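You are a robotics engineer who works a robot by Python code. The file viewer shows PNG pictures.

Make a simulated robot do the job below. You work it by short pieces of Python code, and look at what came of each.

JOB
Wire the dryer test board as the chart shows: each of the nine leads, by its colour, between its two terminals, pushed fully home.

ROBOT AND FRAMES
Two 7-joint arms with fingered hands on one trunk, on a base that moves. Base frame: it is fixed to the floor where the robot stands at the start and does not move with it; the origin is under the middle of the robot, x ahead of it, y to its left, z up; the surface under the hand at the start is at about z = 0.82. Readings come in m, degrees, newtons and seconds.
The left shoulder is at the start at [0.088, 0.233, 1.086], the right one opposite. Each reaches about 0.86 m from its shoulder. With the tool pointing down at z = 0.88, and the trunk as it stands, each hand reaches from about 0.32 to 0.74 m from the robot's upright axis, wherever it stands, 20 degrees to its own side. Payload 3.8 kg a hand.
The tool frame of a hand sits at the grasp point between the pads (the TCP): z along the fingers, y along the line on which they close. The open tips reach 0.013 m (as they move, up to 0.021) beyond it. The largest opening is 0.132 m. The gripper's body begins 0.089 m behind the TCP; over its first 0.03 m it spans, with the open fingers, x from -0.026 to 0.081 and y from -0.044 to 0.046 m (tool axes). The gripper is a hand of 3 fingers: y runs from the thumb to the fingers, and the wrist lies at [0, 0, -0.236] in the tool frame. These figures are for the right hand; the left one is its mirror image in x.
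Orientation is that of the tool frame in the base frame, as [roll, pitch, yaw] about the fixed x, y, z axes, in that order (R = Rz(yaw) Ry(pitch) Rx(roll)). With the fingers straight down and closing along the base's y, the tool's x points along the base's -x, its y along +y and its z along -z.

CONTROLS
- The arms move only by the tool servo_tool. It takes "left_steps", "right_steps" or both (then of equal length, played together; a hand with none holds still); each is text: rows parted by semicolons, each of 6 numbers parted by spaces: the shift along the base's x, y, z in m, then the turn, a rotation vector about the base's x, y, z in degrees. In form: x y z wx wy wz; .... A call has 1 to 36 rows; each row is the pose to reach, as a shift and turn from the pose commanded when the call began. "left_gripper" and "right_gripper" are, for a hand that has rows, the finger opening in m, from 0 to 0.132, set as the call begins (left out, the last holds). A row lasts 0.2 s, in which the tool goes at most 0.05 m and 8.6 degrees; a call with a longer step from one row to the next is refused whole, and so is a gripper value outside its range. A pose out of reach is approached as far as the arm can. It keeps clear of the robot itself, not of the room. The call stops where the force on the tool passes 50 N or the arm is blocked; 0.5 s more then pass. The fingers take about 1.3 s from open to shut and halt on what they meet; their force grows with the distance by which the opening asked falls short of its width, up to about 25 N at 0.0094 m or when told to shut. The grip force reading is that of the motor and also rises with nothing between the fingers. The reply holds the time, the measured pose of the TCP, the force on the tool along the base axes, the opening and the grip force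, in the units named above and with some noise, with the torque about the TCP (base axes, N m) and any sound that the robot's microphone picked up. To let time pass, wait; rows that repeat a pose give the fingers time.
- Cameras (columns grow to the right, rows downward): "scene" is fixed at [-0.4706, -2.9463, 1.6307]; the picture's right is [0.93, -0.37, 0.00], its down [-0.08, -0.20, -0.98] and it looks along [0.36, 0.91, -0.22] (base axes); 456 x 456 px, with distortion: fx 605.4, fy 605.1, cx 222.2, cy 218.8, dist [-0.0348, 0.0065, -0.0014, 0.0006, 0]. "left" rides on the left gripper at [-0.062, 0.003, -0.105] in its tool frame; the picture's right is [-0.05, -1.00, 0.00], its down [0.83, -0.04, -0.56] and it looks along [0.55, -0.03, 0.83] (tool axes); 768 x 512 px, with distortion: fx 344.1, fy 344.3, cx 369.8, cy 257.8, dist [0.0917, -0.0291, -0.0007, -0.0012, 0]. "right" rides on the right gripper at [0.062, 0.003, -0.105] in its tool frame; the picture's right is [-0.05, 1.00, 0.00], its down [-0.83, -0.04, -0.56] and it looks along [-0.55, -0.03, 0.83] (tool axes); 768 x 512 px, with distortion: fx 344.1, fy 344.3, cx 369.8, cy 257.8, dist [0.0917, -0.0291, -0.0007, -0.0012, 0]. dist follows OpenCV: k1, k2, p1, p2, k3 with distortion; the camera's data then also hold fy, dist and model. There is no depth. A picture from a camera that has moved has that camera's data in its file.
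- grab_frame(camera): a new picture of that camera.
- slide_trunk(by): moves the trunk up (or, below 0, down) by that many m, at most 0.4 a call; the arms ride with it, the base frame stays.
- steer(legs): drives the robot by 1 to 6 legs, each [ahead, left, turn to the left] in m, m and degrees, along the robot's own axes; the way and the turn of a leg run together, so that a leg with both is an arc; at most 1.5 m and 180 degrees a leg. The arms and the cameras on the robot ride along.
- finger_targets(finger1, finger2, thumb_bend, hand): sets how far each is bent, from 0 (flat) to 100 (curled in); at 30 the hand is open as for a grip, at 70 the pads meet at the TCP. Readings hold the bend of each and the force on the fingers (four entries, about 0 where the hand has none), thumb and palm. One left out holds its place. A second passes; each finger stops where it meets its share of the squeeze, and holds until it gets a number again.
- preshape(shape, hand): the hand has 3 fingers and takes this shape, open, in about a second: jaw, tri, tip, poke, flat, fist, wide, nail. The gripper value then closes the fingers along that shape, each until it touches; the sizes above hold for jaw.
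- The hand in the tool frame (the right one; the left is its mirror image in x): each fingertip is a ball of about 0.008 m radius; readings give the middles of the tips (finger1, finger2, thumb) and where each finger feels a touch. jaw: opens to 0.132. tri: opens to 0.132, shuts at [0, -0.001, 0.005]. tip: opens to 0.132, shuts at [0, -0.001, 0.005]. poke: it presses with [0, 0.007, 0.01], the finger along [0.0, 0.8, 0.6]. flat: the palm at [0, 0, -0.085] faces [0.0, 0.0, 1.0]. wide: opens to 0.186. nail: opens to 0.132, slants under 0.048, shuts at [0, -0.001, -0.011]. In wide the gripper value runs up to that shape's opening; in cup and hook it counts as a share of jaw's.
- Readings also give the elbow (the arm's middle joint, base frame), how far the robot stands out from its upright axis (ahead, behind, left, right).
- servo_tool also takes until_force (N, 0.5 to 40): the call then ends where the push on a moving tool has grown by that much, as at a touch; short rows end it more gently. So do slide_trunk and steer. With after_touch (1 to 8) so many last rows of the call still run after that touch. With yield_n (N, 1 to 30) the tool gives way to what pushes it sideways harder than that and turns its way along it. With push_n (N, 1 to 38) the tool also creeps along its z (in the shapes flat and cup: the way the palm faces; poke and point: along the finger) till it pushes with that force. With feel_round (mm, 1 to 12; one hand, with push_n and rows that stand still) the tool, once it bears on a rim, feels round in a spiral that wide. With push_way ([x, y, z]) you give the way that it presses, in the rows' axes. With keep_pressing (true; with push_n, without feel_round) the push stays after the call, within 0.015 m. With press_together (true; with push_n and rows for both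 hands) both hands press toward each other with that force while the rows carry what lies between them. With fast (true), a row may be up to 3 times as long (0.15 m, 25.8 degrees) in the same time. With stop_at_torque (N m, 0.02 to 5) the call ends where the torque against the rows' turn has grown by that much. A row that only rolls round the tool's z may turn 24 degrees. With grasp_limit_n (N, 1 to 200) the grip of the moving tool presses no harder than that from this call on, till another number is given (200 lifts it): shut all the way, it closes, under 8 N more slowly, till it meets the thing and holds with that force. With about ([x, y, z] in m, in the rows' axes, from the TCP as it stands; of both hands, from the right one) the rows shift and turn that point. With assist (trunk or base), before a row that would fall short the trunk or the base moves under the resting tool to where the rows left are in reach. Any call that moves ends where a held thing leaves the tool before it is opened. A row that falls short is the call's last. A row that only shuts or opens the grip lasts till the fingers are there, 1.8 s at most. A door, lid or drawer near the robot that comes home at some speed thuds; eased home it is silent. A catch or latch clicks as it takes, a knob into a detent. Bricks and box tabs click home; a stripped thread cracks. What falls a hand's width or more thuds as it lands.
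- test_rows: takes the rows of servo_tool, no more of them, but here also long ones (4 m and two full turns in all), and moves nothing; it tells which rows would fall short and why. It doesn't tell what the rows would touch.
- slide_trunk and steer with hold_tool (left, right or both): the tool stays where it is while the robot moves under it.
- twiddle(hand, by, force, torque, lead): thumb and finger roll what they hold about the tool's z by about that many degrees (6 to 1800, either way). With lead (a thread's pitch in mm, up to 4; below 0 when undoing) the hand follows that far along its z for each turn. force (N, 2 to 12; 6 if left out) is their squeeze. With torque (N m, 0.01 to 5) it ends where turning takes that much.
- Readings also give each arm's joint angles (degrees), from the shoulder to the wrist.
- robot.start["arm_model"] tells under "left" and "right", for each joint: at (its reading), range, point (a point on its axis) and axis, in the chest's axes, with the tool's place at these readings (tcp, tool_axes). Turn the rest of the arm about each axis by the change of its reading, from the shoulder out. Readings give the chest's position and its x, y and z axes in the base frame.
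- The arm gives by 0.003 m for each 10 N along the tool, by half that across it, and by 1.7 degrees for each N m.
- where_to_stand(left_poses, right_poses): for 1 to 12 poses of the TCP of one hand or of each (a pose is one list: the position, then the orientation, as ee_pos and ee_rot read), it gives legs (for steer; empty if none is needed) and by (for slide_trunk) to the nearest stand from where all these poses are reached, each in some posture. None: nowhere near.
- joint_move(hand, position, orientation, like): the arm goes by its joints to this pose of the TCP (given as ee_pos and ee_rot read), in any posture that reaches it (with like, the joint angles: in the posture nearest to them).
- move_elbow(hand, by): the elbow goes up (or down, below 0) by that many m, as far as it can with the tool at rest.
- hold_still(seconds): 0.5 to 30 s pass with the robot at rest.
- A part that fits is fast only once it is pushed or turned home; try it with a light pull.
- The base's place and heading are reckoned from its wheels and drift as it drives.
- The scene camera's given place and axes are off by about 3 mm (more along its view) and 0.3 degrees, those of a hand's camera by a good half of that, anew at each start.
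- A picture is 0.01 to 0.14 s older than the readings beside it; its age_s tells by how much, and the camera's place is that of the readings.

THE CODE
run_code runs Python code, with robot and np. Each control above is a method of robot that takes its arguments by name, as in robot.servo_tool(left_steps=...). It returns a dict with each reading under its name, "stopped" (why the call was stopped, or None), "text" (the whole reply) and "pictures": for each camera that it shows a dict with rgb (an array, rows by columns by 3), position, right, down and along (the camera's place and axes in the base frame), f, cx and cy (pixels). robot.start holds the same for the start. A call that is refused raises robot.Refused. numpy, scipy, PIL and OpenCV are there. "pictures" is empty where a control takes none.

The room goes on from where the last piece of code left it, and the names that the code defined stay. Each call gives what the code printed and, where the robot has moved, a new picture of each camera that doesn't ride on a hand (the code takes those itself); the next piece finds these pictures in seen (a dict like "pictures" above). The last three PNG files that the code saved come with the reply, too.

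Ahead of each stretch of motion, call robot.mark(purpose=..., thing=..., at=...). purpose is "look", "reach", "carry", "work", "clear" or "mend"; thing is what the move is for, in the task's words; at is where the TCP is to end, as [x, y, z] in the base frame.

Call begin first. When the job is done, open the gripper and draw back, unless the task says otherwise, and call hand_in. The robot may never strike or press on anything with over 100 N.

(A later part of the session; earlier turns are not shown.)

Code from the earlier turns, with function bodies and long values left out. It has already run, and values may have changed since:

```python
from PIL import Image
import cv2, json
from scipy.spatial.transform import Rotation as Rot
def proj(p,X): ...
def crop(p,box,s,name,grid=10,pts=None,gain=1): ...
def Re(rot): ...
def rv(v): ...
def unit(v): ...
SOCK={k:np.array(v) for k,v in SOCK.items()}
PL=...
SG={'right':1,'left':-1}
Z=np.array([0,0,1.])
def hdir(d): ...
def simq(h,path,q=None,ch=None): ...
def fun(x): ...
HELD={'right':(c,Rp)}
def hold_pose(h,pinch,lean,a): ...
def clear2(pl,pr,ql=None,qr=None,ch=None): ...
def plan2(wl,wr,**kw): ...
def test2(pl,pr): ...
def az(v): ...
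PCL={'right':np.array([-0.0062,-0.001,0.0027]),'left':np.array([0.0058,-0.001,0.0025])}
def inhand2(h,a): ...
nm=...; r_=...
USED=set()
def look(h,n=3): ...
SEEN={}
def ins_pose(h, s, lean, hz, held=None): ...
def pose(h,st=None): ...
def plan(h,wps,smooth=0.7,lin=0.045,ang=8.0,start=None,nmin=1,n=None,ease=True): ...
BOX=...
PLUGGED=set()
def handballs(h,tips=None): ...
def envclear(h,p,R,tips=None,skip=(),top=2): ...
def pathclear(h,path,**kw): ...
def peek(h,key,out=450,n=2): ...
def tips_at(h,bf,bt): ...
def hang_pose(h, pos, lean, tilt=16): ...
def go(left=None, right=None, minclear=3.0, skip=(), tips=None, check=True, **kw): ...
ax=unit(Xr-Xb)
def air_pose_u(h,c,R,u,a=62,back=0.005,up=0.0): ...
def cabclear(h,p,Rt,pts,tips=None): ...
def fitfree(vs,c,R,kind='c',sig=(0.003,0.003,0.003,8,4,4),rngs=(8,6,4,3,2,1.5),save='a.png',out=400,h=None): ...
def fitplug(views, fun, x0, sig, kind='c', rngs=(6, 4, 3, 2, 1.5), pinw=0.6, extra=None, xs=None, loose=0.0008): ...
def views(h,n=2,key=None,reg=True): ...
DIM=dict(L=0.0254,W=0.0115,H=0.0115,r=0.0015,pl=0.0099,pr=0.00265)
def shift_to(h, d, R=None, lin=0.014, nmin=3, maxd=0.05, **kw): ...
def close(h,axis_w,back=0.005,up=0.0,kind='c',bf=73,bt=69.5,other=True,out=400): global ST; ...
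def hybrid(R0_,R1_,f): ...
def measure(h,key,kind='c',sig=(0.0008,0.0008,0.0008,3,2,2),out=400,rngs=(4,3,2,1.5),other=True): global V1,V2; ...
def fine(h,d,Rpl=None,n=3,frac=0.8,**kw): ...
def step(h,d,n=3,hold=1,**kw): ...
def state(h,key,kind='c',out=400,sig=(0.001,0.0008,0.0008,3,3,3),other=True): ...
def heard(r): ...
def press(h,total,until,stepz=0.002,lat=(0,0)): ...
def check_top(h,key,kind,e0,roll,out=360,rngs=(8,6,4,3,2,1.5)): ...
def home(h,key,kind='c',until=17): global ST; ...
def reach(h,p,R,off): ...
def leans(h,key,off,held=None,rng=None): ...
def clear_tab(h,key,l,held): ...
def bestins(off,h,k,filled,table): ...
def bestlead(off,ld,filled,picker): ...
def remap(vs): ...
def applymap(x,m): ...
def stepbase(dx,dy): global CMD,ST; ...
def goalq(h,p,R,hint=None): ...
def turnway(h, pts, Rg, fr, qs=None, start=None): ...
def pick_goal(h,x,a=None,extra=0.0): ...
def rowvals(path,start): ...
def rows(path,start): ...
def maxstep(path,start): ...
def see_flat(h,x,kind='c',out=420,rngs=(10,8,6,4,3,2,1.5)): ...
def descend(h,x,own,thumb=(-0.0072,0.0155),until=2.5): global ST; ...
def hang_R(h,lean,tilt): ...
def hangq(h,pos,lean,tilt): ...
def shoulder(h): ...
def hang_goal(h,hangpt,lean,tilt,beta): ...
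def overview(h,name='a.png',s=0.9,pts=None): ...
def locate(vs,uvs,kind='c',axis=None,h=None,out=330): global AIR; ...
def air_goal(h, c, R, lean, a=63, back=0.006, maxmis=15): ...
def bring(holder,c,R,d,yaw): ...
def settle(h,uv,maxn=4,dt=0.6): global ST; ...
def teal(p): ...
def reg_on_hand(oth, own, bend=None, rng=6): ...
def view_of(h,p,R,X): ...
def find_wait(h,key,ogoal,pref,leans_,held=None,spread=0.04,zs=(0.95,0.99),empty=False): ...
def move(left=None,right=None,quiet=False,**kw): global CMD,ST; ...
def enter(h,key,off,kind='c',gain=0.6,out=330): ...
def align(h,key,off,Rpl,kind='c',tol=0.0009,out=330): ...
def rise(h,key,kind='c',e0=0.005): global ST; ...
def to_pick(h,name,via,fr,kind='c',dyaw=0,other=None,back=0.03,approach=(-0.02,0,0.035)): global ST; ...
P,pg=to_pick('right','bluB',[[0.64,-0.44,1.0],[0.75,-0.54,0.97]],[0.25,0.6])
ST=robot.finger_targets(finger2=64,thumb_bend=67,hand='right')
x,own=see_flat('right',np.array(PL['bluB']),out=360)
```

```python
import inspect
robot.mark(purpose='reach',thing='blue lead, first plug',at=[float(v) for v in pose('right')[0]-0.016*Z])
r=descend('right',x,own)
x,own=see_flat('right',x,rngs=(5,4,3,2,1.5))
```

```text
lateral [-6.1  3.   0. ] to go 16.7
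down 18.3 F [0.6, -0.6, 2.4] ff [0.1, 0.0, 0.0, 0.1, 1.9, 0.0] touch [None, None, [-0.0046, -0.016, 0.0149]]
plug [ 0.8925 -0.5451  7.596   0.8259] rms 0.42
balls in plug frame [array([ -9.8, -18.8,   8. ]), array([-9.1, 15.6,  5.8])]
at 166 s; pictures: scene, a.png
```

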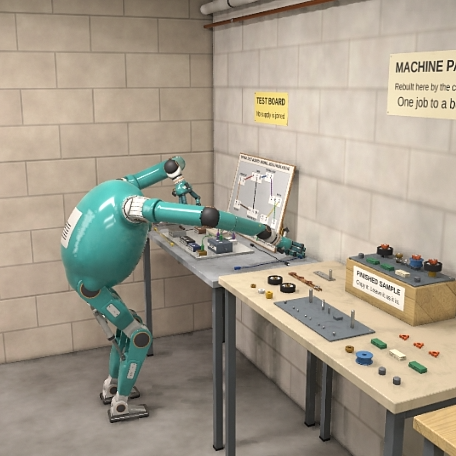

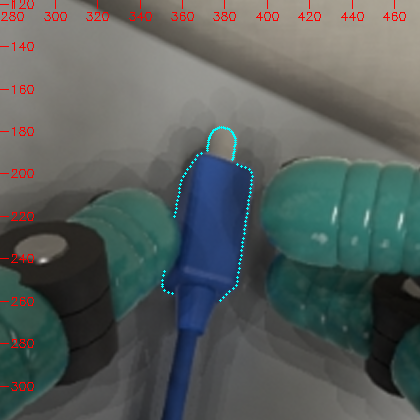

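```python
close('right',hdir(x[2]),back=0.005,up=0.004,other=False)
print(HELD['right'])
```

```text
right tips mm [[11.6, 16.0, -10.0], [-12.0, 9.9, 4.3], [0.1, -11.2, 3.3]] bend [70.0, 70.0, 68.0] ff [0.1, 10.2, 0.1, 0.0, 10.0, 0.1] gap 0.0173 F [0.1, 0.1, 0.8]
no sockets
right held: d [ 3.8  0.7 -0.5] [ 2.7 -1.1  2.3] rms 0.40 balls [[-9.2, -12.3, 5.3], [-8.3, 12.0, 4.1]] axis [0.996 0.09  0.018]
finger clearance ([9.7, 13.5, 12.6], 75)
(array([-0.0045, -0.0011,  0.0136]), array([[ 0.5269,  0.5097,  0.6801],
       [ 0.2176, -0.8545,  0.4718],
       [ 0.8216, -0.1006, -0.5611]]))
at 168 s; pictures: scene, a.png
```

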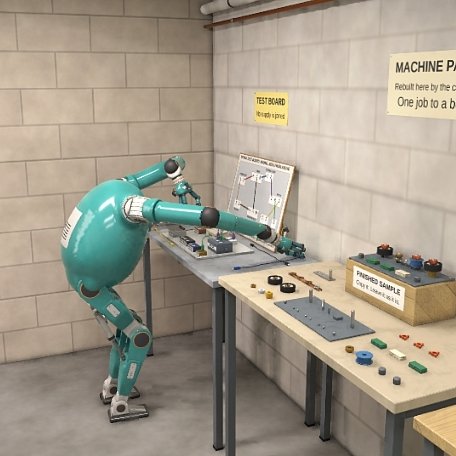

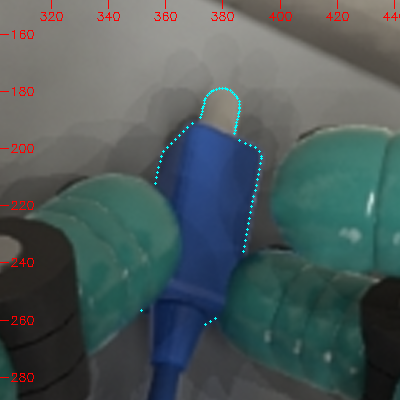

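```python
HP=np.array([0.55,-0.47,0.903])
pH,RH=hang_goal('right',HP,-145,14,10);print(pH)
pH=np.array([0.497,-0.458,1.174])
p0,Rq=pose('right');print(p0)
W=turnway('right',[p0+[0,0,0.02],[0.80,-0.545,0.93],[0.61,-0.52,1.06],pH+[0.01,-0.01,-0.045],pH],RH,[0,0.15,0.6,1,1])
pL,RL=hold_pose('left',HP+0.065*hdir(130)+0.075*Z,130,62)
pl,pr=plan2([(pL,RL)],W,smooth=0.6,ang=8.3)
print(len(pl),simq('left',pl),simq('right',pr),clear2(pl,pr).min(),pathclear('right',pr[1:],skip=('table',)),pathclear('left',pl),test2(pl,pr))
```

```text
[ 0.5231 -0.5209  1.1734]
[ 0.8804 -0.5404  0.8373]
29 {'q': array([135.,  11., -73.,  82., -97.,  74., 116.]), 'err': np.float64(0.0), 'margin': 24, 'endm': 34, 'dq': 2, 'elbow': array([ 0.46, -0.03,  1.17])} {'q': array([ 125.,  101.,  -45.,  110.,  115., -110.,  -99.]), 'err': np.float64(0.0), 'margin': 5, 'endm': 5, 'dq': 12, 'elbow': array([ 0.27, -0.66,  1.2 ])} 0.045 (77.2, 'chart', 'th', 0) (92.5, 'plugME', 'thnail', 16) every row is in reach
at 168 s; pictures: scene
```

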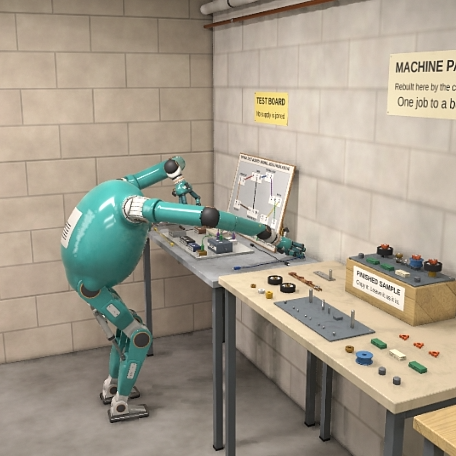

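```python
for lean,tilt,beta in [(-145,14,10),(-145,14,20),(-130,14,10),(-130,14,20),(-120,14,15),(-145,25,10),(-145,5,10),(-160,14,20)]:
  for pH in (np.array([0.497,-0.458,1.174]),np.array([0.515,-0.465,1.174])):
    _,RH=hang_goal('right',HP,lean,tilt,beta)
    W=turnway('right',[p0+[0,0,0.02],[0.80,-0.545,0.93],[0.61,-0.52,1.06],pH+[0.01,-0.01,-0.045],pH],RH,[0,0.15,0.6,1,1])
    pl,pr=plan2([(pL,RL)],W,smooth=0.6,ang=8.3);s=simq('right',pr)
    print(lean,tilt,beta,pH,len(pl),s['q'],s['margin'],s['endm'],clear2(pl,pr).min(),(-RH@HELD['right'][1][:,0]).round(2))
```

```text
-145 14 10 [ 0.497 -0.458  1.174] 29 [ 125.  101.  -45.  110.  115. -110.  -99.] 5 5 0.045 [0.13 0.25 0.96]
-145 14 10 [ 0.515 -0.465  1.174] 29 [ 126.  100.  -47.  107.  113. -109. -102.] 6 6 0.056 [0.13 0.25 0.96]
-145 14 20 [ 0.497 -0.458  1.174] 29 [ 120.  106.  -38.  119.  111. -103.  -99.] 12 12 0.043 [-0.03  0.29  0.96]
-145 14 20 [ 0.515 -0.465  1.174] 29 [ 120.  105.  -41.  116.  109. -102. -102.] 13 13 0.053 [-0.03  0.29  0.96]
-130 14 10 [ 0.497 -0.458  1.174] 30 [ 125.  101.  -45.  108.  118. -110. -115.] 5 5 0.055 [0.07 0.31 0.95]
-130 14 10 [ 0.515 -0.465  1.174] 30 [ 125.   99.  -48.  105.  116. -109. -118.] 6 6 0.065 [0.07 0.31 0.95]
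-130 14 20 [ 0.497 -0.458  1.174] 30 [ 120.  106.  -40.  116.  114. -103. -116.] 12 12 0.052 [-0.09  0.35  0.93]
-130 14 20 [ 0.515 -0.465  1.174] 30 [ 120.  104.  -42.  113.  112. -102. -118.] 13 13 0.062 [-0.09  0.35  0.93]
-120 14 15 [ 0.497 -0.458  1.174] 31 [ 122.  102.  -43.  110.  117. -107. -126.] 8 8 0.06 [-0.06  0.37  0.93]
-120 14 15 [ 0.515 -0.465  1.174] 32 [ 123.  101.  -45.  107.  115. -107. -129.] 8 8 0.07 [-0.06  0.37  0.93]
-145 25 10 [ 0.497 -0.458  1.174] 28 [ 119.  112.  -42.  116.  118.  -94. -104.] 21 21 0.048 [-0.03  0.14  0.99]
-145 25 10 [ 0.515 -0.465  1.174] 28 [ 119.  110.  -44.  113.  116.  -94. -106.] 21 21 0.058 [-0.03  0.14  0.99]
-145 5 10 [ 0.497 -0.458  1.174] 29 [ 143.   96.  -66.  106.  116. -115.  -98.] 0 0 0.043 [0.26 0.32 0.91]
-145 5 10 [ 0.515 -0.465  1.174] 29 [ 141.   95.  -65.  103.  114. -115. -101.] 0 0 0.055 [0.26 0.32 0.91]
-160 14 20 [ 0.497 -0.458  1.174] 27 [ 121.  105.  -38.  121.  108. -105.  -82.] 10 10 0.035 [0.01 0.21 0.98]
-160 14 20 [ 0.515 -0.465  1.174] 27 [ 121.  104.  -41.  118.  106. -104.  -85.] 11 11 0.046 [0.01 0.21 0.98]
at 168 s; pictures: none, as the robot has not moved
```

```python
pH=np.array([0.503,-0.458,1.176]);_,RH=hang_goal('right',HP,-145,15,19)
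W=turnway('right',[p0+[0,0,0.02],[0.80,-0.545,0.93],[0.61,-0.52,1.06],pH+[0.01,-0.01,-0.045],pH],RH,[0,0.15,0.6,1,1])
pl,pr=plan2([(pL,RL)],W,smooth=0.6,ang=8.3)
robot.mark(purpose='carry',thing='blue lead',at=[float(v) for v in pH])
r=go(pl,pr,skip=('table',))
own,oth=overview('left',pts=HP)
```

```text
t 173.8 left [ 0.506  -0.4127  0.9795] err [ 0.5  0.9 -0.3] 0.0 deg F [0.1, -0.3, -0.4] ff 0.1 0.0 q [ 132   10  -70   82 -100   77  115]
t 173.8 right [ 0.5047 -0.4598  1.1761] err [ 1.7 -1.8  0.1] 0.3 deg F [0.5, 0.0, -0.4] ff 10.6 10.5 q [ 139  107  -60  118  111 -101 -101]
no sockets
no sockets
at 176 s; pictures: scene, a.png
```

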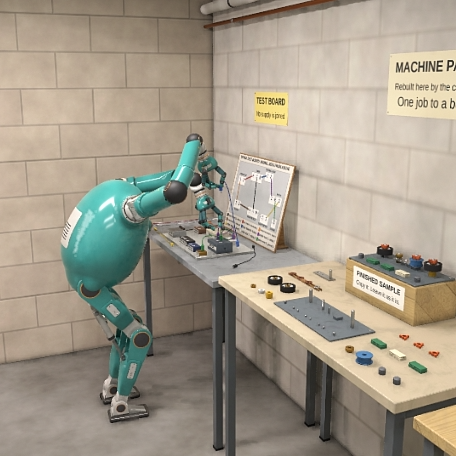

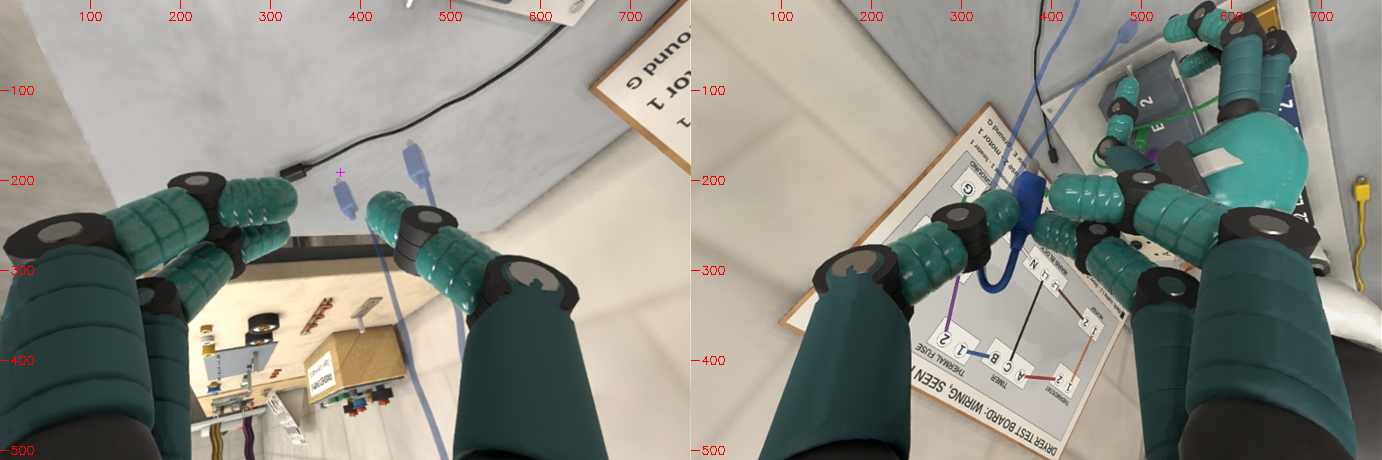

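```python
ST=robot.hold_still(seconds=2.0)
own,oth=overview('left',pts=HP)
```

```text
no sockets
no sockets
at 182 s; pictures: scene, a.png
```

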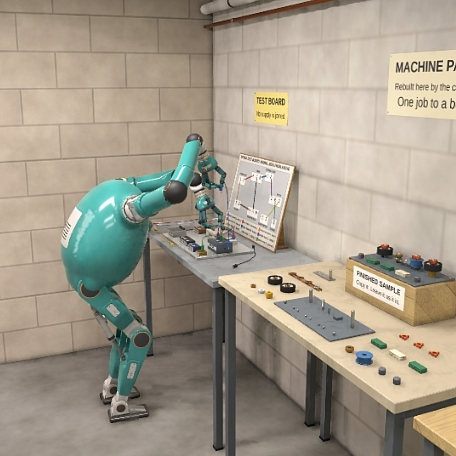

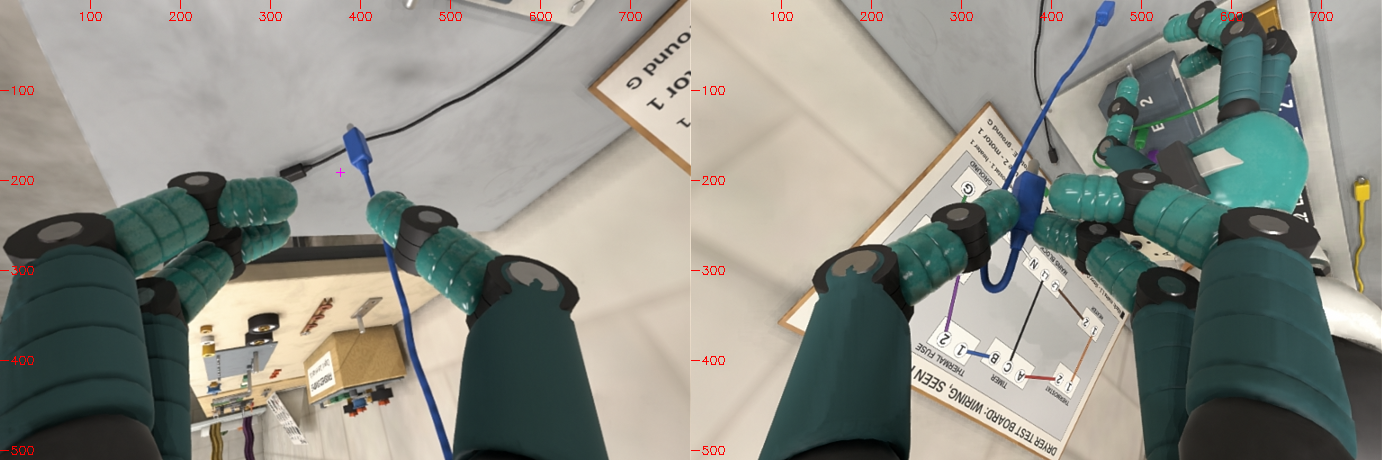

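```python
c,R=locate([own,oth],[(397,163),(459,16)],'c')
pg,Rg,u=air_goal('left',c,R,130);print(pg,az(u),u,simq('left',plan('left',[(pg,Rg)])),envclear('left',pg,Rg))
```

```text
tri [ 0.5557 -0.4486  0.9001] [ 0.1  0.   0.1 -0.1]
plug [ 0.5555 -0.4494  0.9005] axis [-0.02   0.015 -1.   ] faces [(57, 0.34), (57, 0.36), (47, 0.95)]
[ 0.5534 -0.4435  0.9061] 131.97891866709233 [-0.6686  0.7432  0.0251] {'q': array([126.,   4., -75.,  64., -97.,  67.,  99.]), 'err': np.float64(0.0), 'margin': 27, 'endm': 27, 'dq': 6, 'elbow': array([ 0.46, -0.06,  1.11])} [(61.5, 'plugME', 'cam'), (61.5, 'shaft', 'f1nail')]
at 182 s; pictures: a.png
```

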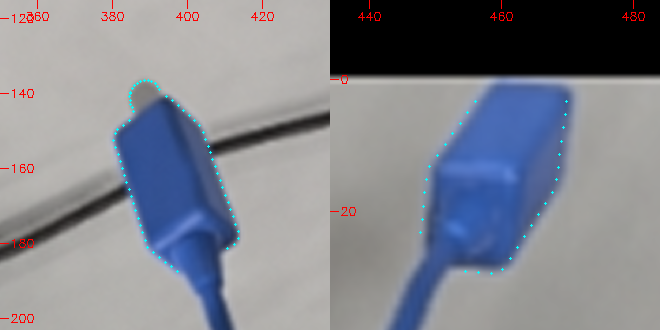

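```python
pg,Rg,u=air_goal('left',c,R,140);print(az(u))
ps=pg+0.032*u+0.012*Z
pl=plan('left',[(ps,Rg)],lin=0.03,nmin=4)
print(simq('left',pl+[(pg,Rg)]),clear2(pl+[(pg,Rg)],[pose('right')]*(len(pl)+1)).min())
robot.mark(purpose='reach',thing='blue lead, hanging plug',at=[float(v) for v in pg])
r=go(left=pl)
own,oth=views('left',2)
AIR=fitfree([own,oth],c,R,h='left')
```

```text
139.99772196882734
{'q': array([128.,   3., -76.,  64., -99.,  68., 110.]), 'err': np.float64(0.0), 'margin': 26, 'endm': 26, 'dq': 11, 'elbow': array([ 0.45, -0.06,  1.12])} 0.042
t 182.9 left [ 0.5299 -0.4217  0.9198] err [1.8 1.6 0.8] 0.7 deg F [-0.8, -0.5, 1.4] ff 0.1 0.0 q [ 126    7  -73   76 -103   72  116]
no sockets
free plug [ 0.5567 -0.4523  0.8999] moved [ 1.2 -2.9 -0.6] [ 1.3  0.1 -0.4] rms 0.39
pinch - plug centre (along, n, u) mm [-19.9   4.   36.3]
at 183 s; pictures: scene, a.png
```

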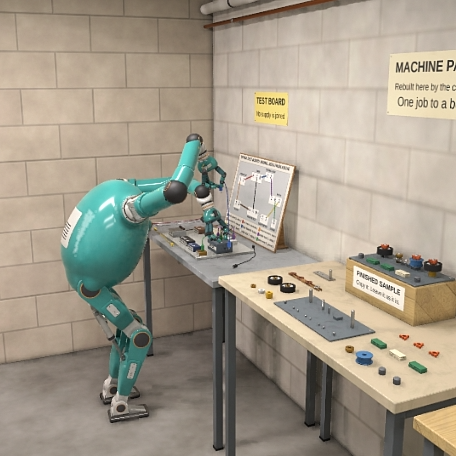

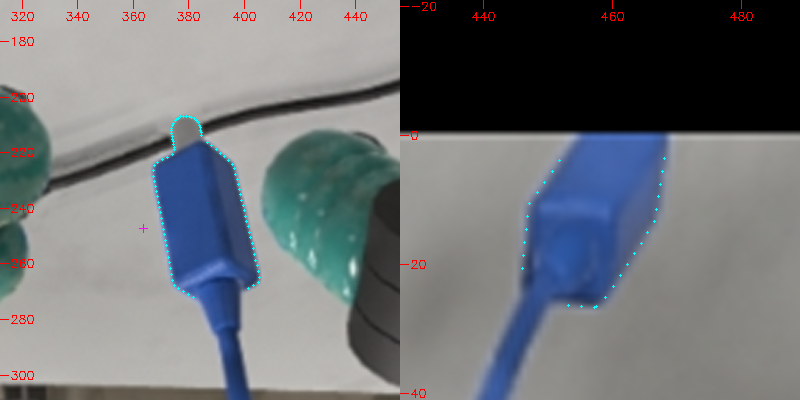

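```python
c,R=AIR;tp,TR=SEEN['left'];d=c-0.006*R[:,0]-(tp+TR@PCL['left']);print(d)
r=shift_to('left',d)
own,oth=views('left',2);oth=reg_on_hand(oth,own,(61,61))
AIR=fitfree([own,oth],c,R,h='left',sig=(0.002,0.002,0.002,8,3,3),rngs=(6,4,3,2,1.5))
```

```text
[ 0.0242 -0.0256 -0.0148]
t 184.3 left [ 0.5538 -0.4483  0.9062] err [1.5 0.6 2. ] 0.5 deg F [-0.2, 0.5, -0.8] ff 0.0 0.0 q [ 126    1  -73   62 -102   70  108]
no sockets
watching camera shifted [-0.4  0.1 -0.1] score 0.61 41
free plug [ 0.5565 -0.4529  0.8994] moved [-0.2 -0.7 -0.5] [-0.5 -0.5 -0.2] rms 0.40
pinch - plug centre (along, n, u) mm [-6.9 -0.5 -0.6]
at 184 s; pictures: scene, a.png
```

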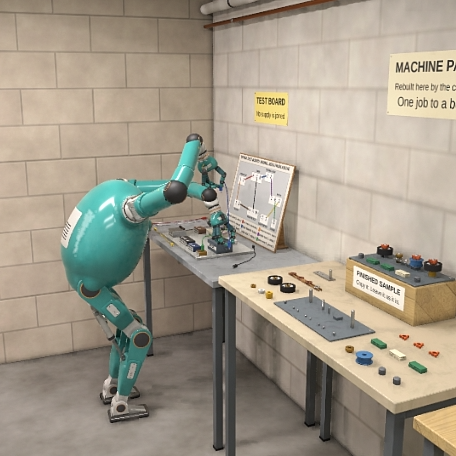

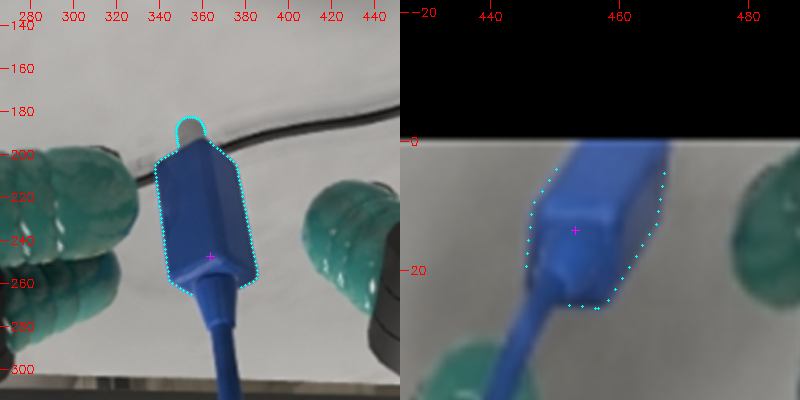

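```python
close('left',AIR[1][:,0],back=0.007,up=0.001,other=False)
for h,k in (('right','TB'),('left','F1'),('right','F1'),('left','TB')): leans(h,k,np.array([0.088,-0.137])*0+np.array(ST['robot x, y, heading'][:2]),HELD[h])
```

```text
left tips mm [[-11.2, 17.8, -10.7], [12.5, 7.3, 4.3], [-0.7, -13.3, 5.4]] bend [69.0, 71.0, 69.0] ff [0.0, 11.5, 0.0, 0.0, 11.6, 0.1] gap 0.0223 F [1.2, -0.1, 0.2]
no sockets
left held: d [-1.8  0.9  3.8] [-3.9  0.7  1.1] rms 0.43 balls [[-4.9, 11.6, -2.1], [-5.4, -12.9, -3.7]] axis [-0.113 -0.117 -0.987]
finger clearance ([8.8, 9.2, 9.7], 92)
right TB -60:4/15 -75:6/18 -90:26/21 -105:46/24 -120:38/25 -135:33/21 -150:31/17 -165:32/14 -180:31/11 -195:27/9
left F1 60:31/-6timer 75:39/-6timer 90:46/-6timer 105:51/-3timer 120:53/3timer 135:50/11 150:47/8 165:41/4plugF 180:35/-1plugF 195:22/-8plugF
right F1 -60:11/-14plugF -75:0/-12plugF -90:16/-5plugF -105:37/2plugF -120:40/0plugF -135:34/-3plugF -150:30/-3plugF -165:30/-3plugF -180:32/-1plugF -195:28/-4timer
left TB 60:31/-1knob 75:39/3knob 90:45/8 105:49/14 120:42/14 135:38/11 150:36/9 165:36/8 180:33/9 195:20/10
at 186 s; pictures: scene, a.png
```

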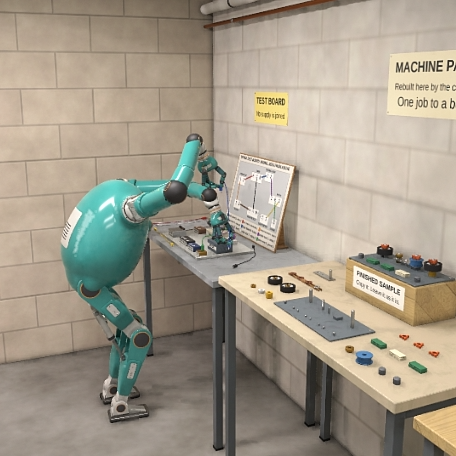

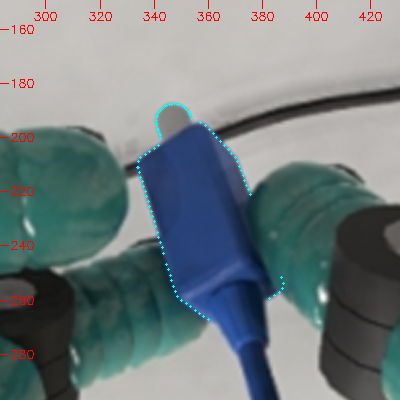

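```python
OFF=np.array(ST['robot x, y, heading'][:2])
PLUGGED.add('TB');leans('left','F1',OFF,HELD['left'],range(110,170,8));PLUGGED.discard('TB')
leans('left','F1',OFF,HELD['left'],range(110,170,8))
PLUGGED.add('F1');leans('right','TB',OFF,HELD['right']);PLUGGED.discard('F1')
ph,Rh=ins_pose('left',SOCK['F1'],137,0.007)
for pref in [(0.62,-0.33),(0.66,-0.36),(0.58,-0.32)]:
    print(pref);w=find_wait('right','F1',(ph,Rh),pref,[-135,-120,-105,-150],zs=(0.96,1.0))
ph,Rh=ins_pose('right',SOCK['TB'],-150,0.007)
for pref in [(0.62,0.0),(0.58,0.02)]:
    print(pref);w=find_wait('left','TB',(ph,Rh),pref,[120,135,105,90],zs=(0.96,1.0))
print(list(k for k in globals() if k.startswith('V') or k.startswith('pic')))
```

```text
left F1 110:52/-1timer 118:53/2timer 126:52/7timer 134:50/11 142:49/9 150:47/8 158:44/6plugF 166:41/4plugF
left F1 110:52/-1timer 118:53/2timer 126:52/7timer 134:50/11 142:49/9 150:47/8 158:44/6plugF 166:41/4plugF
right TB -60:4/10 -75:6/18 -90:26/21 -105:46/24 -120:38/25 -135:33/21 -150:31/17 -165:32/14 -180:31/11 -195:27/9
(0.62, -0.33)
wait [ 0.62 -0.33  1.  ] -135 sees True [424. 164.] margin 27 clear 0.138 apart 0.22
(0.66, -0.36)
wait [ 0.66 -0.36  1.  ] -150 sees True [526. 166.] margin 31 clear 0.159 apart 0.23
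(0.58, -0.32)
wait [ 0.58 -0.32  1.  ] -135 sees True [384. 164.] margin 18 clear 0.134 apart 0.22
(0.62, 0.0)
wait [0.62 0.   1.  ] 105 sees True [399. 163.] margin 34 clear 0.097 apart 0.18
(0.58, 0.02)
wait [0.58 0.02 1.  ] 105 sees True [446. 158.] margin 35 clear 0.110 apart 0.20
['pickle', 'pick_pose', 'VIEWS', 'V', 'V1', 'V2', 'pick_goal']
at 186 s; pictures: none, as the robot has not moved
```

```python
ph,Rh=ins_pose('left',SOCK['F1'],137,0.007)
pw,Rw=find_wait('right','F1',(ph,Rh),(0.67,-0.36),[-150,-135],zs=(1.0,1.03))
p0,_=pose('left');p1,_=pose('right')
WL=turnway('left',[p0+[0.005,0.01,0.08],[0.60,-0.34,1.03],ph+[-0.01,-0.02,0.12],ph+0.075*Z],Rh,[0,0.4,1,1])
WR=turnway('right',[p1+[0.03,0,0.0],[0.62,-0.42,1.12],pw+0.03*Z],Rw,[0.2,0.7,1])
pl,pr=plan2(WL,WR,smooth=0.6)
dist=[np.linalg.norm(a[0]-b[0]) for a,b in zip(pl,pr)]
print(len(pl),np.round(dist,2),clear2(pl,pr),simq('left',pl),simq('right',pr),pathclear('left',pl),pathclear('right',pr),test2(pl,pr))
```

```text
wait [ 0.67 -0.36  1.  ] -150 sees True [538. 162.] margin 33 clear 0.158 apart 0.23
11 [0.25 0.2  0.16 0.14 0.14 0.16 0.17 0.19 0.21 0.21 0.21] [0.025 0.014 0.03  0.041 0.061 0.087 0.111 0.135 0.144 0.147 0.148] {'q': array([122.,  45., -74.,  91., -93.,  72.,  82.]), 'err': np.float64(0.0), 'margin': 25, 'endm': 43, 'dq': 7, 'elbow': array([0.48, 0.17, 1.15])} {'q': array([114.,  89., -60., 108.,  98., -72., -92.]), 'err': np.float64(0.0), 'margin': 16, 'endm': 36, 'dq': 4, 'elbow': array([ 0.34, -0.64,  1.17])} (66.5, 'plugF2', 'f2nail', 10) (145.1, 'plugME', 'f1', 10) every row is in reach
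at 186 s; pictures: scene
```

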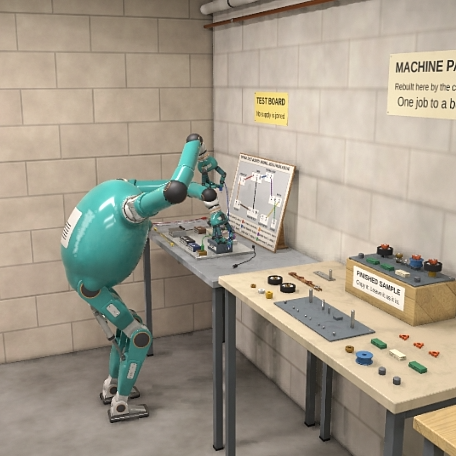

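```python
WL=turnway('left',[p0+[0.0,0.035,0.07],[0.60,-0.33,1.02],ph+[-0.01,-0.02,0.12],ph+0.075*Z],Rh,[0,0.4,1,1])
WR=turnway('right',[p1+[0.02,-0.02,0.015],[0.62,-0.44,1.13],pw+0.03*Z],Rw,[0.2,0.7,1])
pl,pr=plan2(WL,WR,smooth=0.6,lin=0.036)
dist=[np.linalg.norm(a[0]-b[0]) for a,b in zip(pl,pr)]
print(len(pl),np.round(dist,2),clear2(pl,pr),pathclear('left',pl))
assert clear2(pl,pr).min()>0.025 and max(dist)<0.28
robot.mark(purpose='carry',thing='blue lead to fuse 1',at=[float(v) for v in ph])
r=go(pl,pr)
own,oth=overview('left',pts=np.array([SOCK['F1'],SOCK['TB']]))
```

```text
13 [0.26 0.23 0.2  0.18 0.17 0.17 0.18 0.18 0.19 0.2  0.21 0.21 0.21] [0.046 0.05  0.061 0.072 0.077 0.089 0.104 0.118 0.132 0.145 0.147 0.148 0.148] (66.5, 'plugF2', 'f2nail', 12)
t 188.9 left [ 0.6737 -0.1761  0.9651] err [ 0.7  0.5 -0.4] 0.2 deg F [-0.5, 0.3, -0.4] ff 12.9 13.0 q [118  44 -68  91 -96  76  82]
t 188.9 right [ 0.6596 -0.3688  1.0626] err [-0.8 -2.5  1.4] 0.3 deg F [0.1, 0.1, -1.0] ff 10.5 10.7 q [126  91 -75 109 101 -68 -93]
at 189 s; pictures: scene, a.png
```

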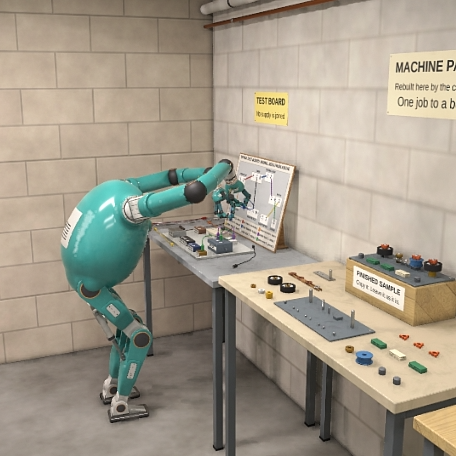

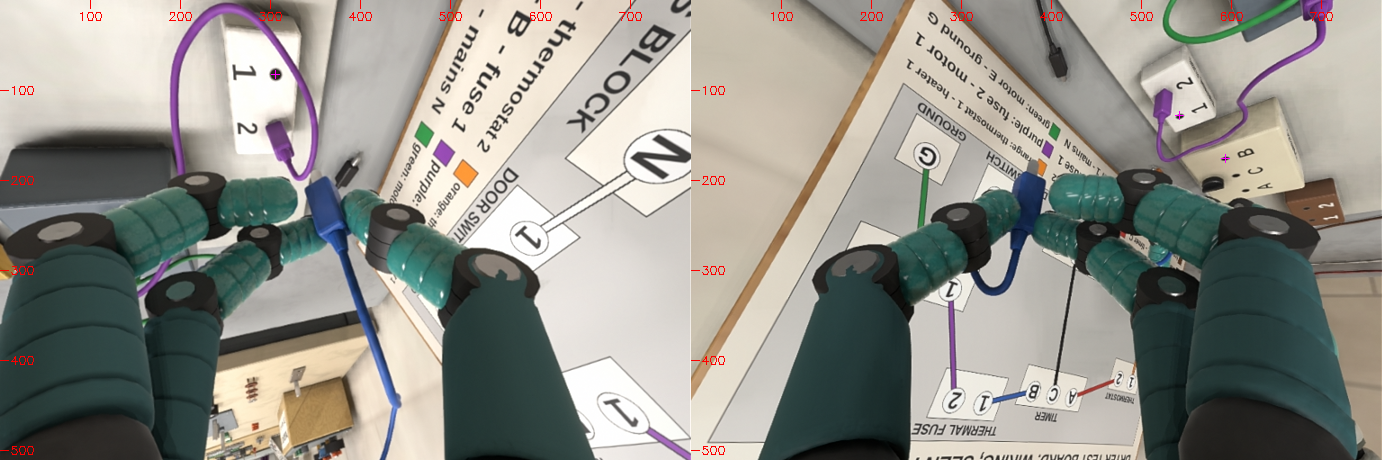

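```python
from scipy.ndimage import distance_transform_edt
def hue_mask(p,lo,hi,smin=70,vmin=40):
    hsv=cv2.cvtColor(np.clip(p['rgb'],0,255).astype(np.uint8),cv2.COLOR_RGB2HSV)
    H=hsv[...,0].astype(int);m=((H>=lo)&(H<=hi)) if lo<=hi else ((H>=lo)|(H<=hi))
    return m&(hsv[...,1]>smin)&(hsv[...,2]>vmin)
def carve(vs,lo,hi,xr,yr,zr,res=0.0015,**kw):
    G=np.stack(np.meshgrid(np.arange(*xr,res),np.arange(*yr,res),np.arange(*zr,res),indexing='ij'),-1).reshape(-1,3)
    for p in vs:
        m=hue_mask(p,lo,hi,**kw);uv=np.round(proj(p,G)).astype(int);ok=(uv[:,0]>=0)&(uv[:,0]<768)&(uv[:,1]>=0)&(uv[:,1]<512);G=G[ok];uv=uv[ok];G=G[m[uv[:,1],uv[:,0]]]
    return G
G=carve([own,oth],135,160,(0.55,0.76),(-0.3,-0.08),(0.835,0.96))
import matplotlib;matplotlib.use('Agg');import matplotlib.pyplot as plt
fig,ax=plt.subplots(1,1,figsize=(8,7));s=ax.scatter(-G[:,1],G[:,0],c=G[:,2],s=6,cmap='jet');plt.colorbar(s);ax.set_aspect('equal')
for k in ('F1','F2','TB','M1','TC'):ax.plot(-SOCK[k][1],SOCK[k][0],'k+');ax.text(-SOCK[k][1],SOCK[k][0],k)
C,r_,nm=handballs('left',None);pe,Re=ins_pose('left',SOCK['F1'],137,-0.0075);Wb=pe+C@Re.T
for w,rr,n in zip(Wb,r_,nm):
    if w[2]-rr<0.93:ax.add_patch(plt.Circle((-w[1],w[0]),rr,fill=False));ax.text(-w[1],w[0],'%.0f'%((w[2]-rr-0.8)*1e3),fontsize=7)
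fig.savefig('b.png',dpi=90)
```

```text
Traceback (most recent call last):
  File "code133", line 12, in <module>
    import matplotlib;matplotlib.use('Agg');import matplotlib.pyplot as plt
    ^^^^^^^^^^^^^^^^^
ModuleNotFoundError: No module named 'matplotlib'
at 189 s; pictures: none, as the robot has not moved
```

```python
def topview(Gs,hands=(),xr=(0.52,0.80),yr=(-0.34,-0.02),s=2600,name='b.png',zr=(0.83,0.96),zmax=0.94):
    im=np.full((int((xr[1]-xr[0])*s),int((yr[1]-yr[0])*s),3),255,np.uint8);U=lambda p:(int((yr[1]-p[1])*s),int((xr[1]-p[0])*s))
    for k,b in BOX.items():cv2.rectangle(im,U((b[0],b[2])),U((b[1],b[3])),(190,190,190),1)
    for G in Gs:
        for g in G[np.argsort(G[:,2])]:
            col=cv2.applyColorMap(np.uint8([[np.clip((g[2]-zr[0])/(zr[1]-zr[0]),0,1)*255]]),cv2.COLORMAP_JET)[0,0][::-1];cv2.circle(im,U(g),2,tuple(int(v) for v in col),-1)
    for i,z in enumerate(np.arange(zr[0],zr[1]+1e-6,0.01)):
        col=cv2.applyColorMap(np.uint8([[np.clip((z-zr[0])/(zr[1]-zr[0]),0,1)*255]]),cv2.COLORMAP_JET)[0,0][::-1];cv2.putText(im,'%.2f'%z,(3,15+i*15),0,0.45,tuple(int(v) for v in col),2)
    for k,v in SOCK.items():cv2.drawMarker(im,U(v),(0,0,0),0,10,1);cv2.putText(im,k,U(v),0,0.45,(0,0,0),1)
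    for h,p,R in hands:
        C,r_,nm=handballs(h,None)
        for w,rr in zip(p+C@R.T,r_):
            if w[2]-rr<zmax:cv2.circle(im,U(w),int(rr*s),(0,0,0),1);cv2.putText(im,'%.0f'%((w[2]-rr-0.8)*1e3+800),U(w),0,0.33,(0,0,0),1)
    Image.fromarray(im).save(name)
pe,Re=ins_pose('left',SOCK['F1'],137,-0.0075);print(len(G));topview([G],[('left',pe,Re)])
```

```text
4214
at 189 s; pictures: b.png
```

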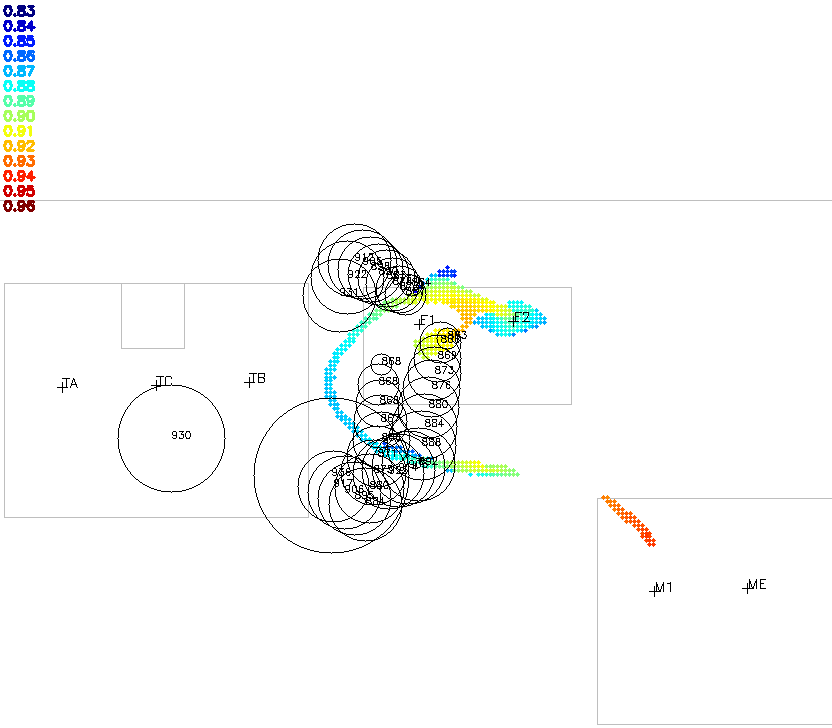

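```python
off,Rpl=measure('left','F1','c',sig=(0.001,0.001,0.0012,4,3,3),other=False)
ph,Rh=ins_pose('left',SOCK['F1'],137,0.007)
pl,pr=plan2([(ph+[-0.007,0,0.045],Rh),(ph+[-0.006,0,0.014],Rh),(ph,Rh)],[(pw+[0,0.0,0.0],Rw)],smooth=0.5,lin=0.02)
r=go(pl,pr)
off,Rpl=measure('left','F1','c',sig=(0.001,0.001,0.0012,4,3,3))
```

```text
left held: d [-1.  -1.1 -0.6] [ 0.8 -0.7 -0.3] rms 0.53 balls [[-4.5, 11.8, -0.5], [-4.7, -11.1, -3.0]] axis [-0.     0.015 -1.   ]
tip - socket mm [ 2.36  0.76 82.7 ] tilt 0.9 sees socket [True] shift []
Traceback (most recent call last):
  File "code135", line 4, in <module>
    r=go(pl,pr)
  File "code56", line 14, in go
    return move(left,right,**kw)
  File "code107", line 15, in move
    p,R=pose(h,r);e=p-path[-1][0];ea=np.degrees(Rot.from_matrix(R@path[-1][1].T).magnitude())
        ~~~~^^^^^
  File "code39", line 12, in pose
    return np.array(st[h+'_ee_pos'],float),Re(st[h+'_ee_rot'])
                                           ~~^^^^^^^^^^^^^^^^^
TypeError: 'numpy.ndarray' object is not callable
at 191 s; pictures: scene, a.png
```

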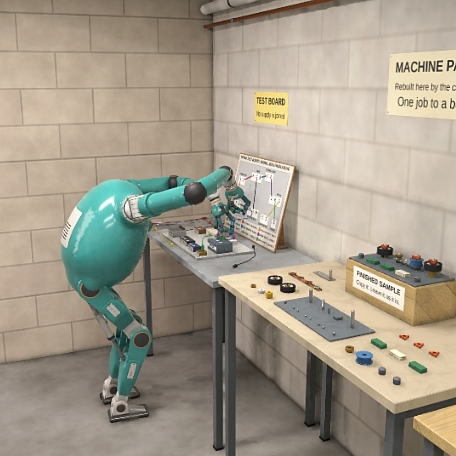

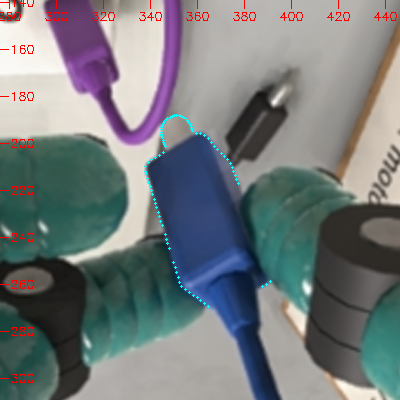

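```python
Re=lambda e:Rot.from_euler('xyz',e,degrees=True).as_matrix()
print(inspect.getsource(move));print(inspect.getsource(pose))
for h in SG:print(h,pose(h)[0],ST[h+'_ee_pos'],np.degrees(Rot.from_matrix(pose(h)[1]@pose(h,ST)[1].T).magnitude()))
print(ST['t'],ST['stopped'],ph)
import types,dis
used=set()
def names(co):
    for i in dis.get_instructions(co):
        if i.opname=='LOAD_GLOBAL':used.add(i.argval)
    for c_ in co.co_consts:
        if isinstance(c_,types.CodeType):names(c_)
for k,v in list(globals().items()):
    if isinstance(v,types.FunctionType) and v.__globals__ is globals():names(v.__code__)
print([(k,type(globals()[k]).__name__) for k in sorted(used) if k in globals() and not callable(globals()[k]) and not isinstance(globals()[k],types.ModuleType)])
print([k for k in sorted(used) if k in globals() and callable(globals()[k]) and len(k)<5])
```

```text
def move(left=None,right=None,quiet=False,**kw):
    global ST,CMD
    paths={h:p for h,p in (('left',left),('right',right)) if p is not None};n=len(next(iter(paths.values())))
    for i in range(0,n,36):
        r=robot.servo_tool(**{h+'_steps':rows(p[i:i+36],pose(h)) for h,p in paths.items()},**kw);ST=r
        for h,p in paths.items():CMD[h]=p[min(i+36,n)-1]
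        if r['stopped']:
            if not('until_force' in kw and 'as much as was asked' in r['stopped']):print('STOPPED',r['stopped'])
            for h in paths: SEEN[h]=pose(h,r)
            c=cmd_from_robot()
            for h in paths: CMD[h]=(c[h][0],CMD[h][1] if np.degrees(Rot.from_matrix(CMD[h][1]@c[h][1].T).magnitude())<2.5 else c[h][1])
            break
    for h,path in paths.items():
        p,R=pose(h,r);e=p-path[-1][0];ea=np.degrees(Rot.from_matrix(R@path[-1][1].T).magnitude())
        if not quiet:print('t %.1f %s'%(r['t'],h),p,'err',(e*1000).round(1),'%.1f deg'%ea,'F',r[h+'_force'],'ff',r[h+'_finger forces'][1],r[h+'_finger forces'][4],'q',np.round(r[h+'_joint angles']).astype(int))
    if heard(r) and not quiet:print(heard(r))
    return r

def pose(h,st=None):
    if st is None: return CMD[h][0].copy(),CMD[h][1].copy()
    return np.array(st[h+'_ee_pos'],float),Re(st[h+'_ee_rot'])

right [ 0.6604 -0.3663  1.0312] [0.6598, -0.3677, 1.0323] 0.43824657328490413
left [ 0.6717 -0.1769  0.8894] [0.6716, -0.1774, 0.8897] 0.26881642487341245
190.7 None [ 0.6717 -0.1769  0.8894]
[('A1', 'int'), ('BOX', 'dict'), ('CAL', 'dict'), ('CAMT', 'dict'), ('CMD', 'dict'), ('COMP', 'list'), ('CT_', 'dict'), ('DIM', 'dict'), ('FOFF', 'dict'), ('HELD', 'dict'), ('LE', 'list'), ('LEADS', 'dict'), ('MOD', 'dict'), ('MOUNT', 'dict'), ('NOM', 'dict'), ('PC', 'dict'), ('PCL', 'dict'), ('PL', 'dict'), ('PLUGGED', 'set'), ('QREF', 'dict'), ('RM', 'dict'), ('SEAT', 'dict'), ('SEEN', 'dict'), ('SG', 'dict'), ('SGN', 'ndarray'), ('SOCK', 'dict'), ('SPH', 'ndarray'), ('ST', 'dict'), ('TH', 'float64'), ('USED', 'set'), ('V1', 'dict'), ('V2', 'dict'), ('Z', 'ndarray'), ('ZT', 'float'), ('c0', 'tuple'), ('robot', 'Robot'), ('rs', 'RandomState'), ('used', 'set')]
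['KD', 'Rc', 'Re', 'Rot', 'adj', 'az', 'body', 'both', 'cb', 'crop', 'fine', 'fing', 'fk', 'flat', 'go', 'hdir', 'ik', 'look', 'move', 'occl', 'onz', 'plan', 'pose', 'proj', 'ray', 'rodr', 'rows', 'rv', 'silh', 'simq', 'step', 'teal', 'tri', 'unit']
at 191 s; pictures: none, as the robot has not moved
```

```python
off,Rpl=measure('left','F1','c',sig=(0.001,0.001,0.0012,4,3,3))
Image.fromarray(np.hstack([crop(p,(0,0,768,512),0.9,None,grid=100,pts=proj(p,SOCK['F1'])) for p in (V1,V2)])).save('b.png')
```

```text
left held: d [1.7 1.5 0.2] [ 0.5 -1.1 -2.2] rms 0.54 balls [[-5.5, 11.5, -0.7], [-6.1, -10.9, -2.1]] axis [ 0.019  0.039 -0.999]
tip - socket mm [0.77 0.35 6.33] tilt 2.5 sees socket [True, True] shift [ 0.5 -0.4 -0.3]
at 191 s; pictures: a.png, b.png
```

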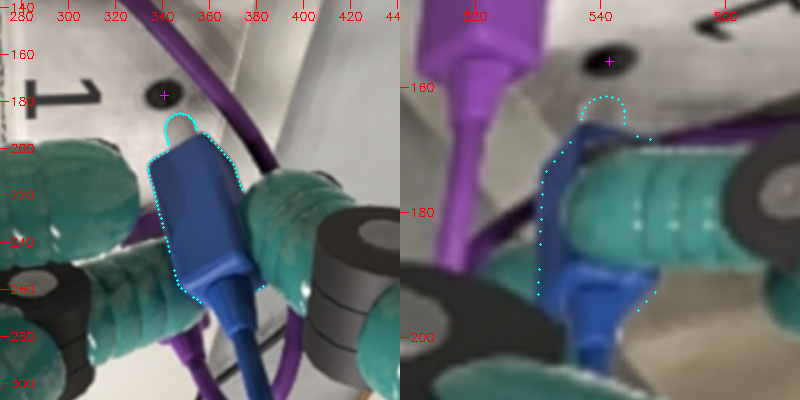

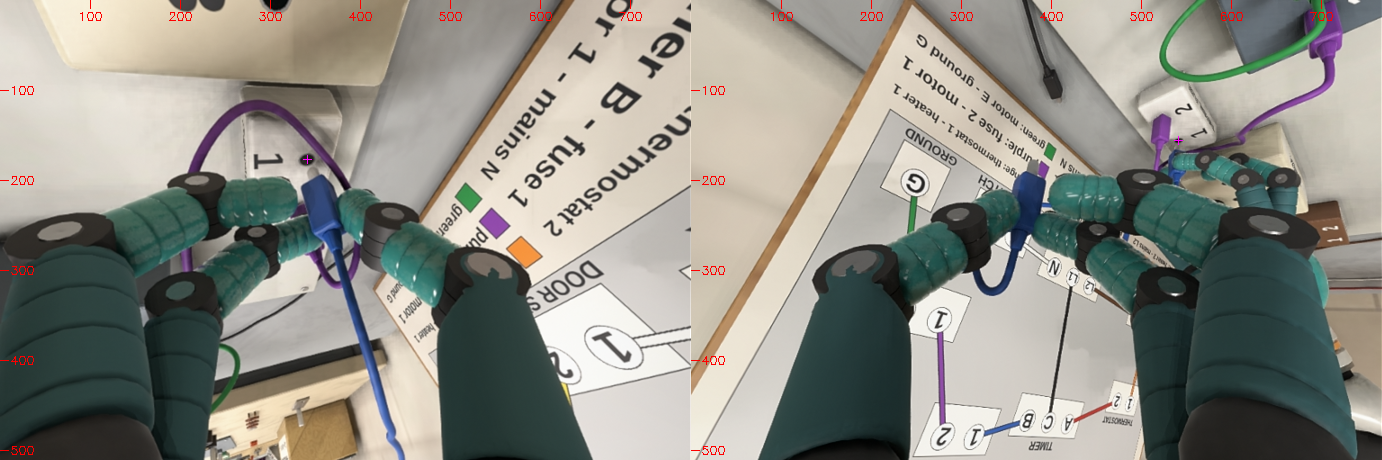

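```python
robot.mark(purpose='work',thing='blue plug into fuse 1',at=[float(v) for v in ph-0.017*Z])
off,Rpl=align('left','F1',off,Rpl)
if np.linalg.norm(off[:2])<0.0013:
    F=enter('left','F1',off)
```

```text
left held: d [-0.5 -0.3  0.7] [1.  0.1 0. ] rms 0.51 balls [[-5.0, 11.7, -1.7], [-5.6, -10.6, -2.6]] axis [ 0.007  0.008 -1.   ]
tip - socket mm [ 1.12 -0.13  1.84] tilt 0.6 sees socket [True, True] shift [-0.8  0.3  0. ]
left held: d [-0.1 -0.1  0.1] [-0.5 -0.3  0.1] rms 0.49 balls [[-4.9, 11.8, -1.6], [-5.5, -10.5, -2.7]] axis [ 0.004  0.01  -1.   ]
tip - socket mm [-1.7   0.79  2.29] tilt 0.6 sees socket [True, True] shift [-1.   0.2 -0.2]
left held: d [ 0.  0. -0.] [ 0.6 -0.2 -0.1] rms 0.54 balls [[-4.9, 11.8, -1.7], [-5.5, -10.6, -2.6]] axis [ 0.001  0.016 -1.   ]
tip - socket mm [0.71 1.14 0.58] tilt 0.9 sees socket [True, True] shift [0.1 0.1 0.1]
at 193 s; pictures: scene, a.png
```

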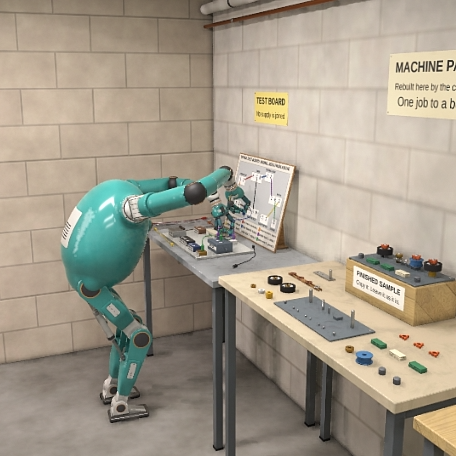

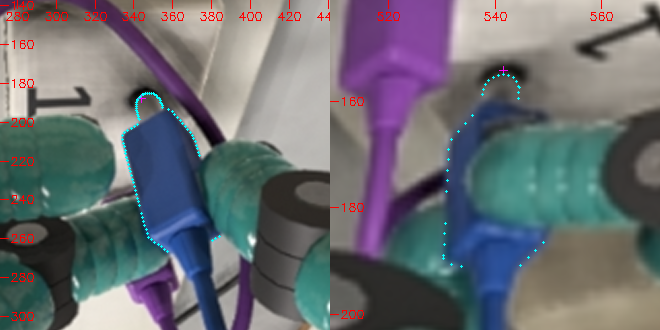

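```python
F=enter('left','F1',off,gain=0.55)
```

```text
t 194.2 left [ 0.6706 -0.1773  0.8807] err [-0.8  0.   0.8] 0.4 deg F [-0.7, 0.5, 1.6] ff 14.1 13.9 q [ 109   44  -71   94 -104   67   85]
no sockets
at 194 s; pictures: scene, b.png
```

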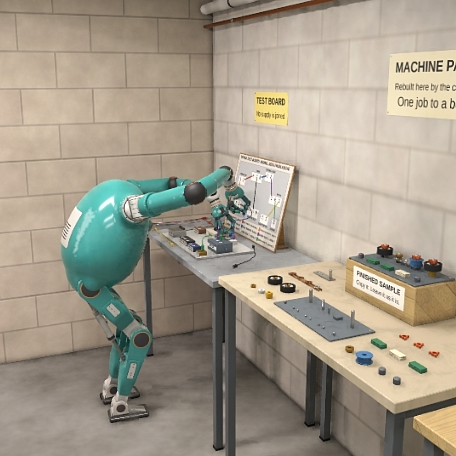

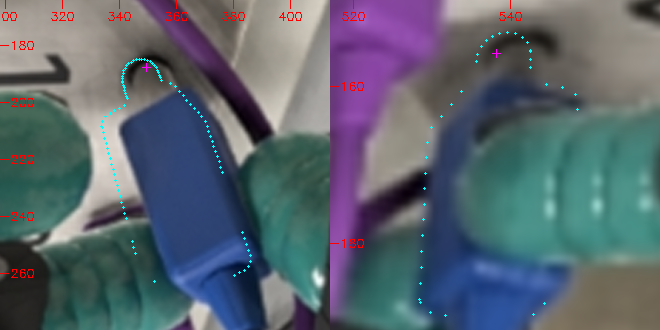

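```python
r=press('left',0.018,7.0)
own,oth=views('left',2)
Image.fromarray(np.hstack([crop(p,(int(u_[0]-50),int(u_[1]-30),int(u_[0]+50),int(u_[1]+100)),4,None,grid=20) for p in (own,oth) for u_ in [proj(p,SOCK['F1'])]])).save('b.png')
```

```text
t 195.8 pressed 2.5 mm F [-0.2, 1.4, 0.6] ff [0.0, 10.2, 0.0, 0.0, 9.8, 0.1] []
no sockets
at 196 s; pictures: scene, b.png
```

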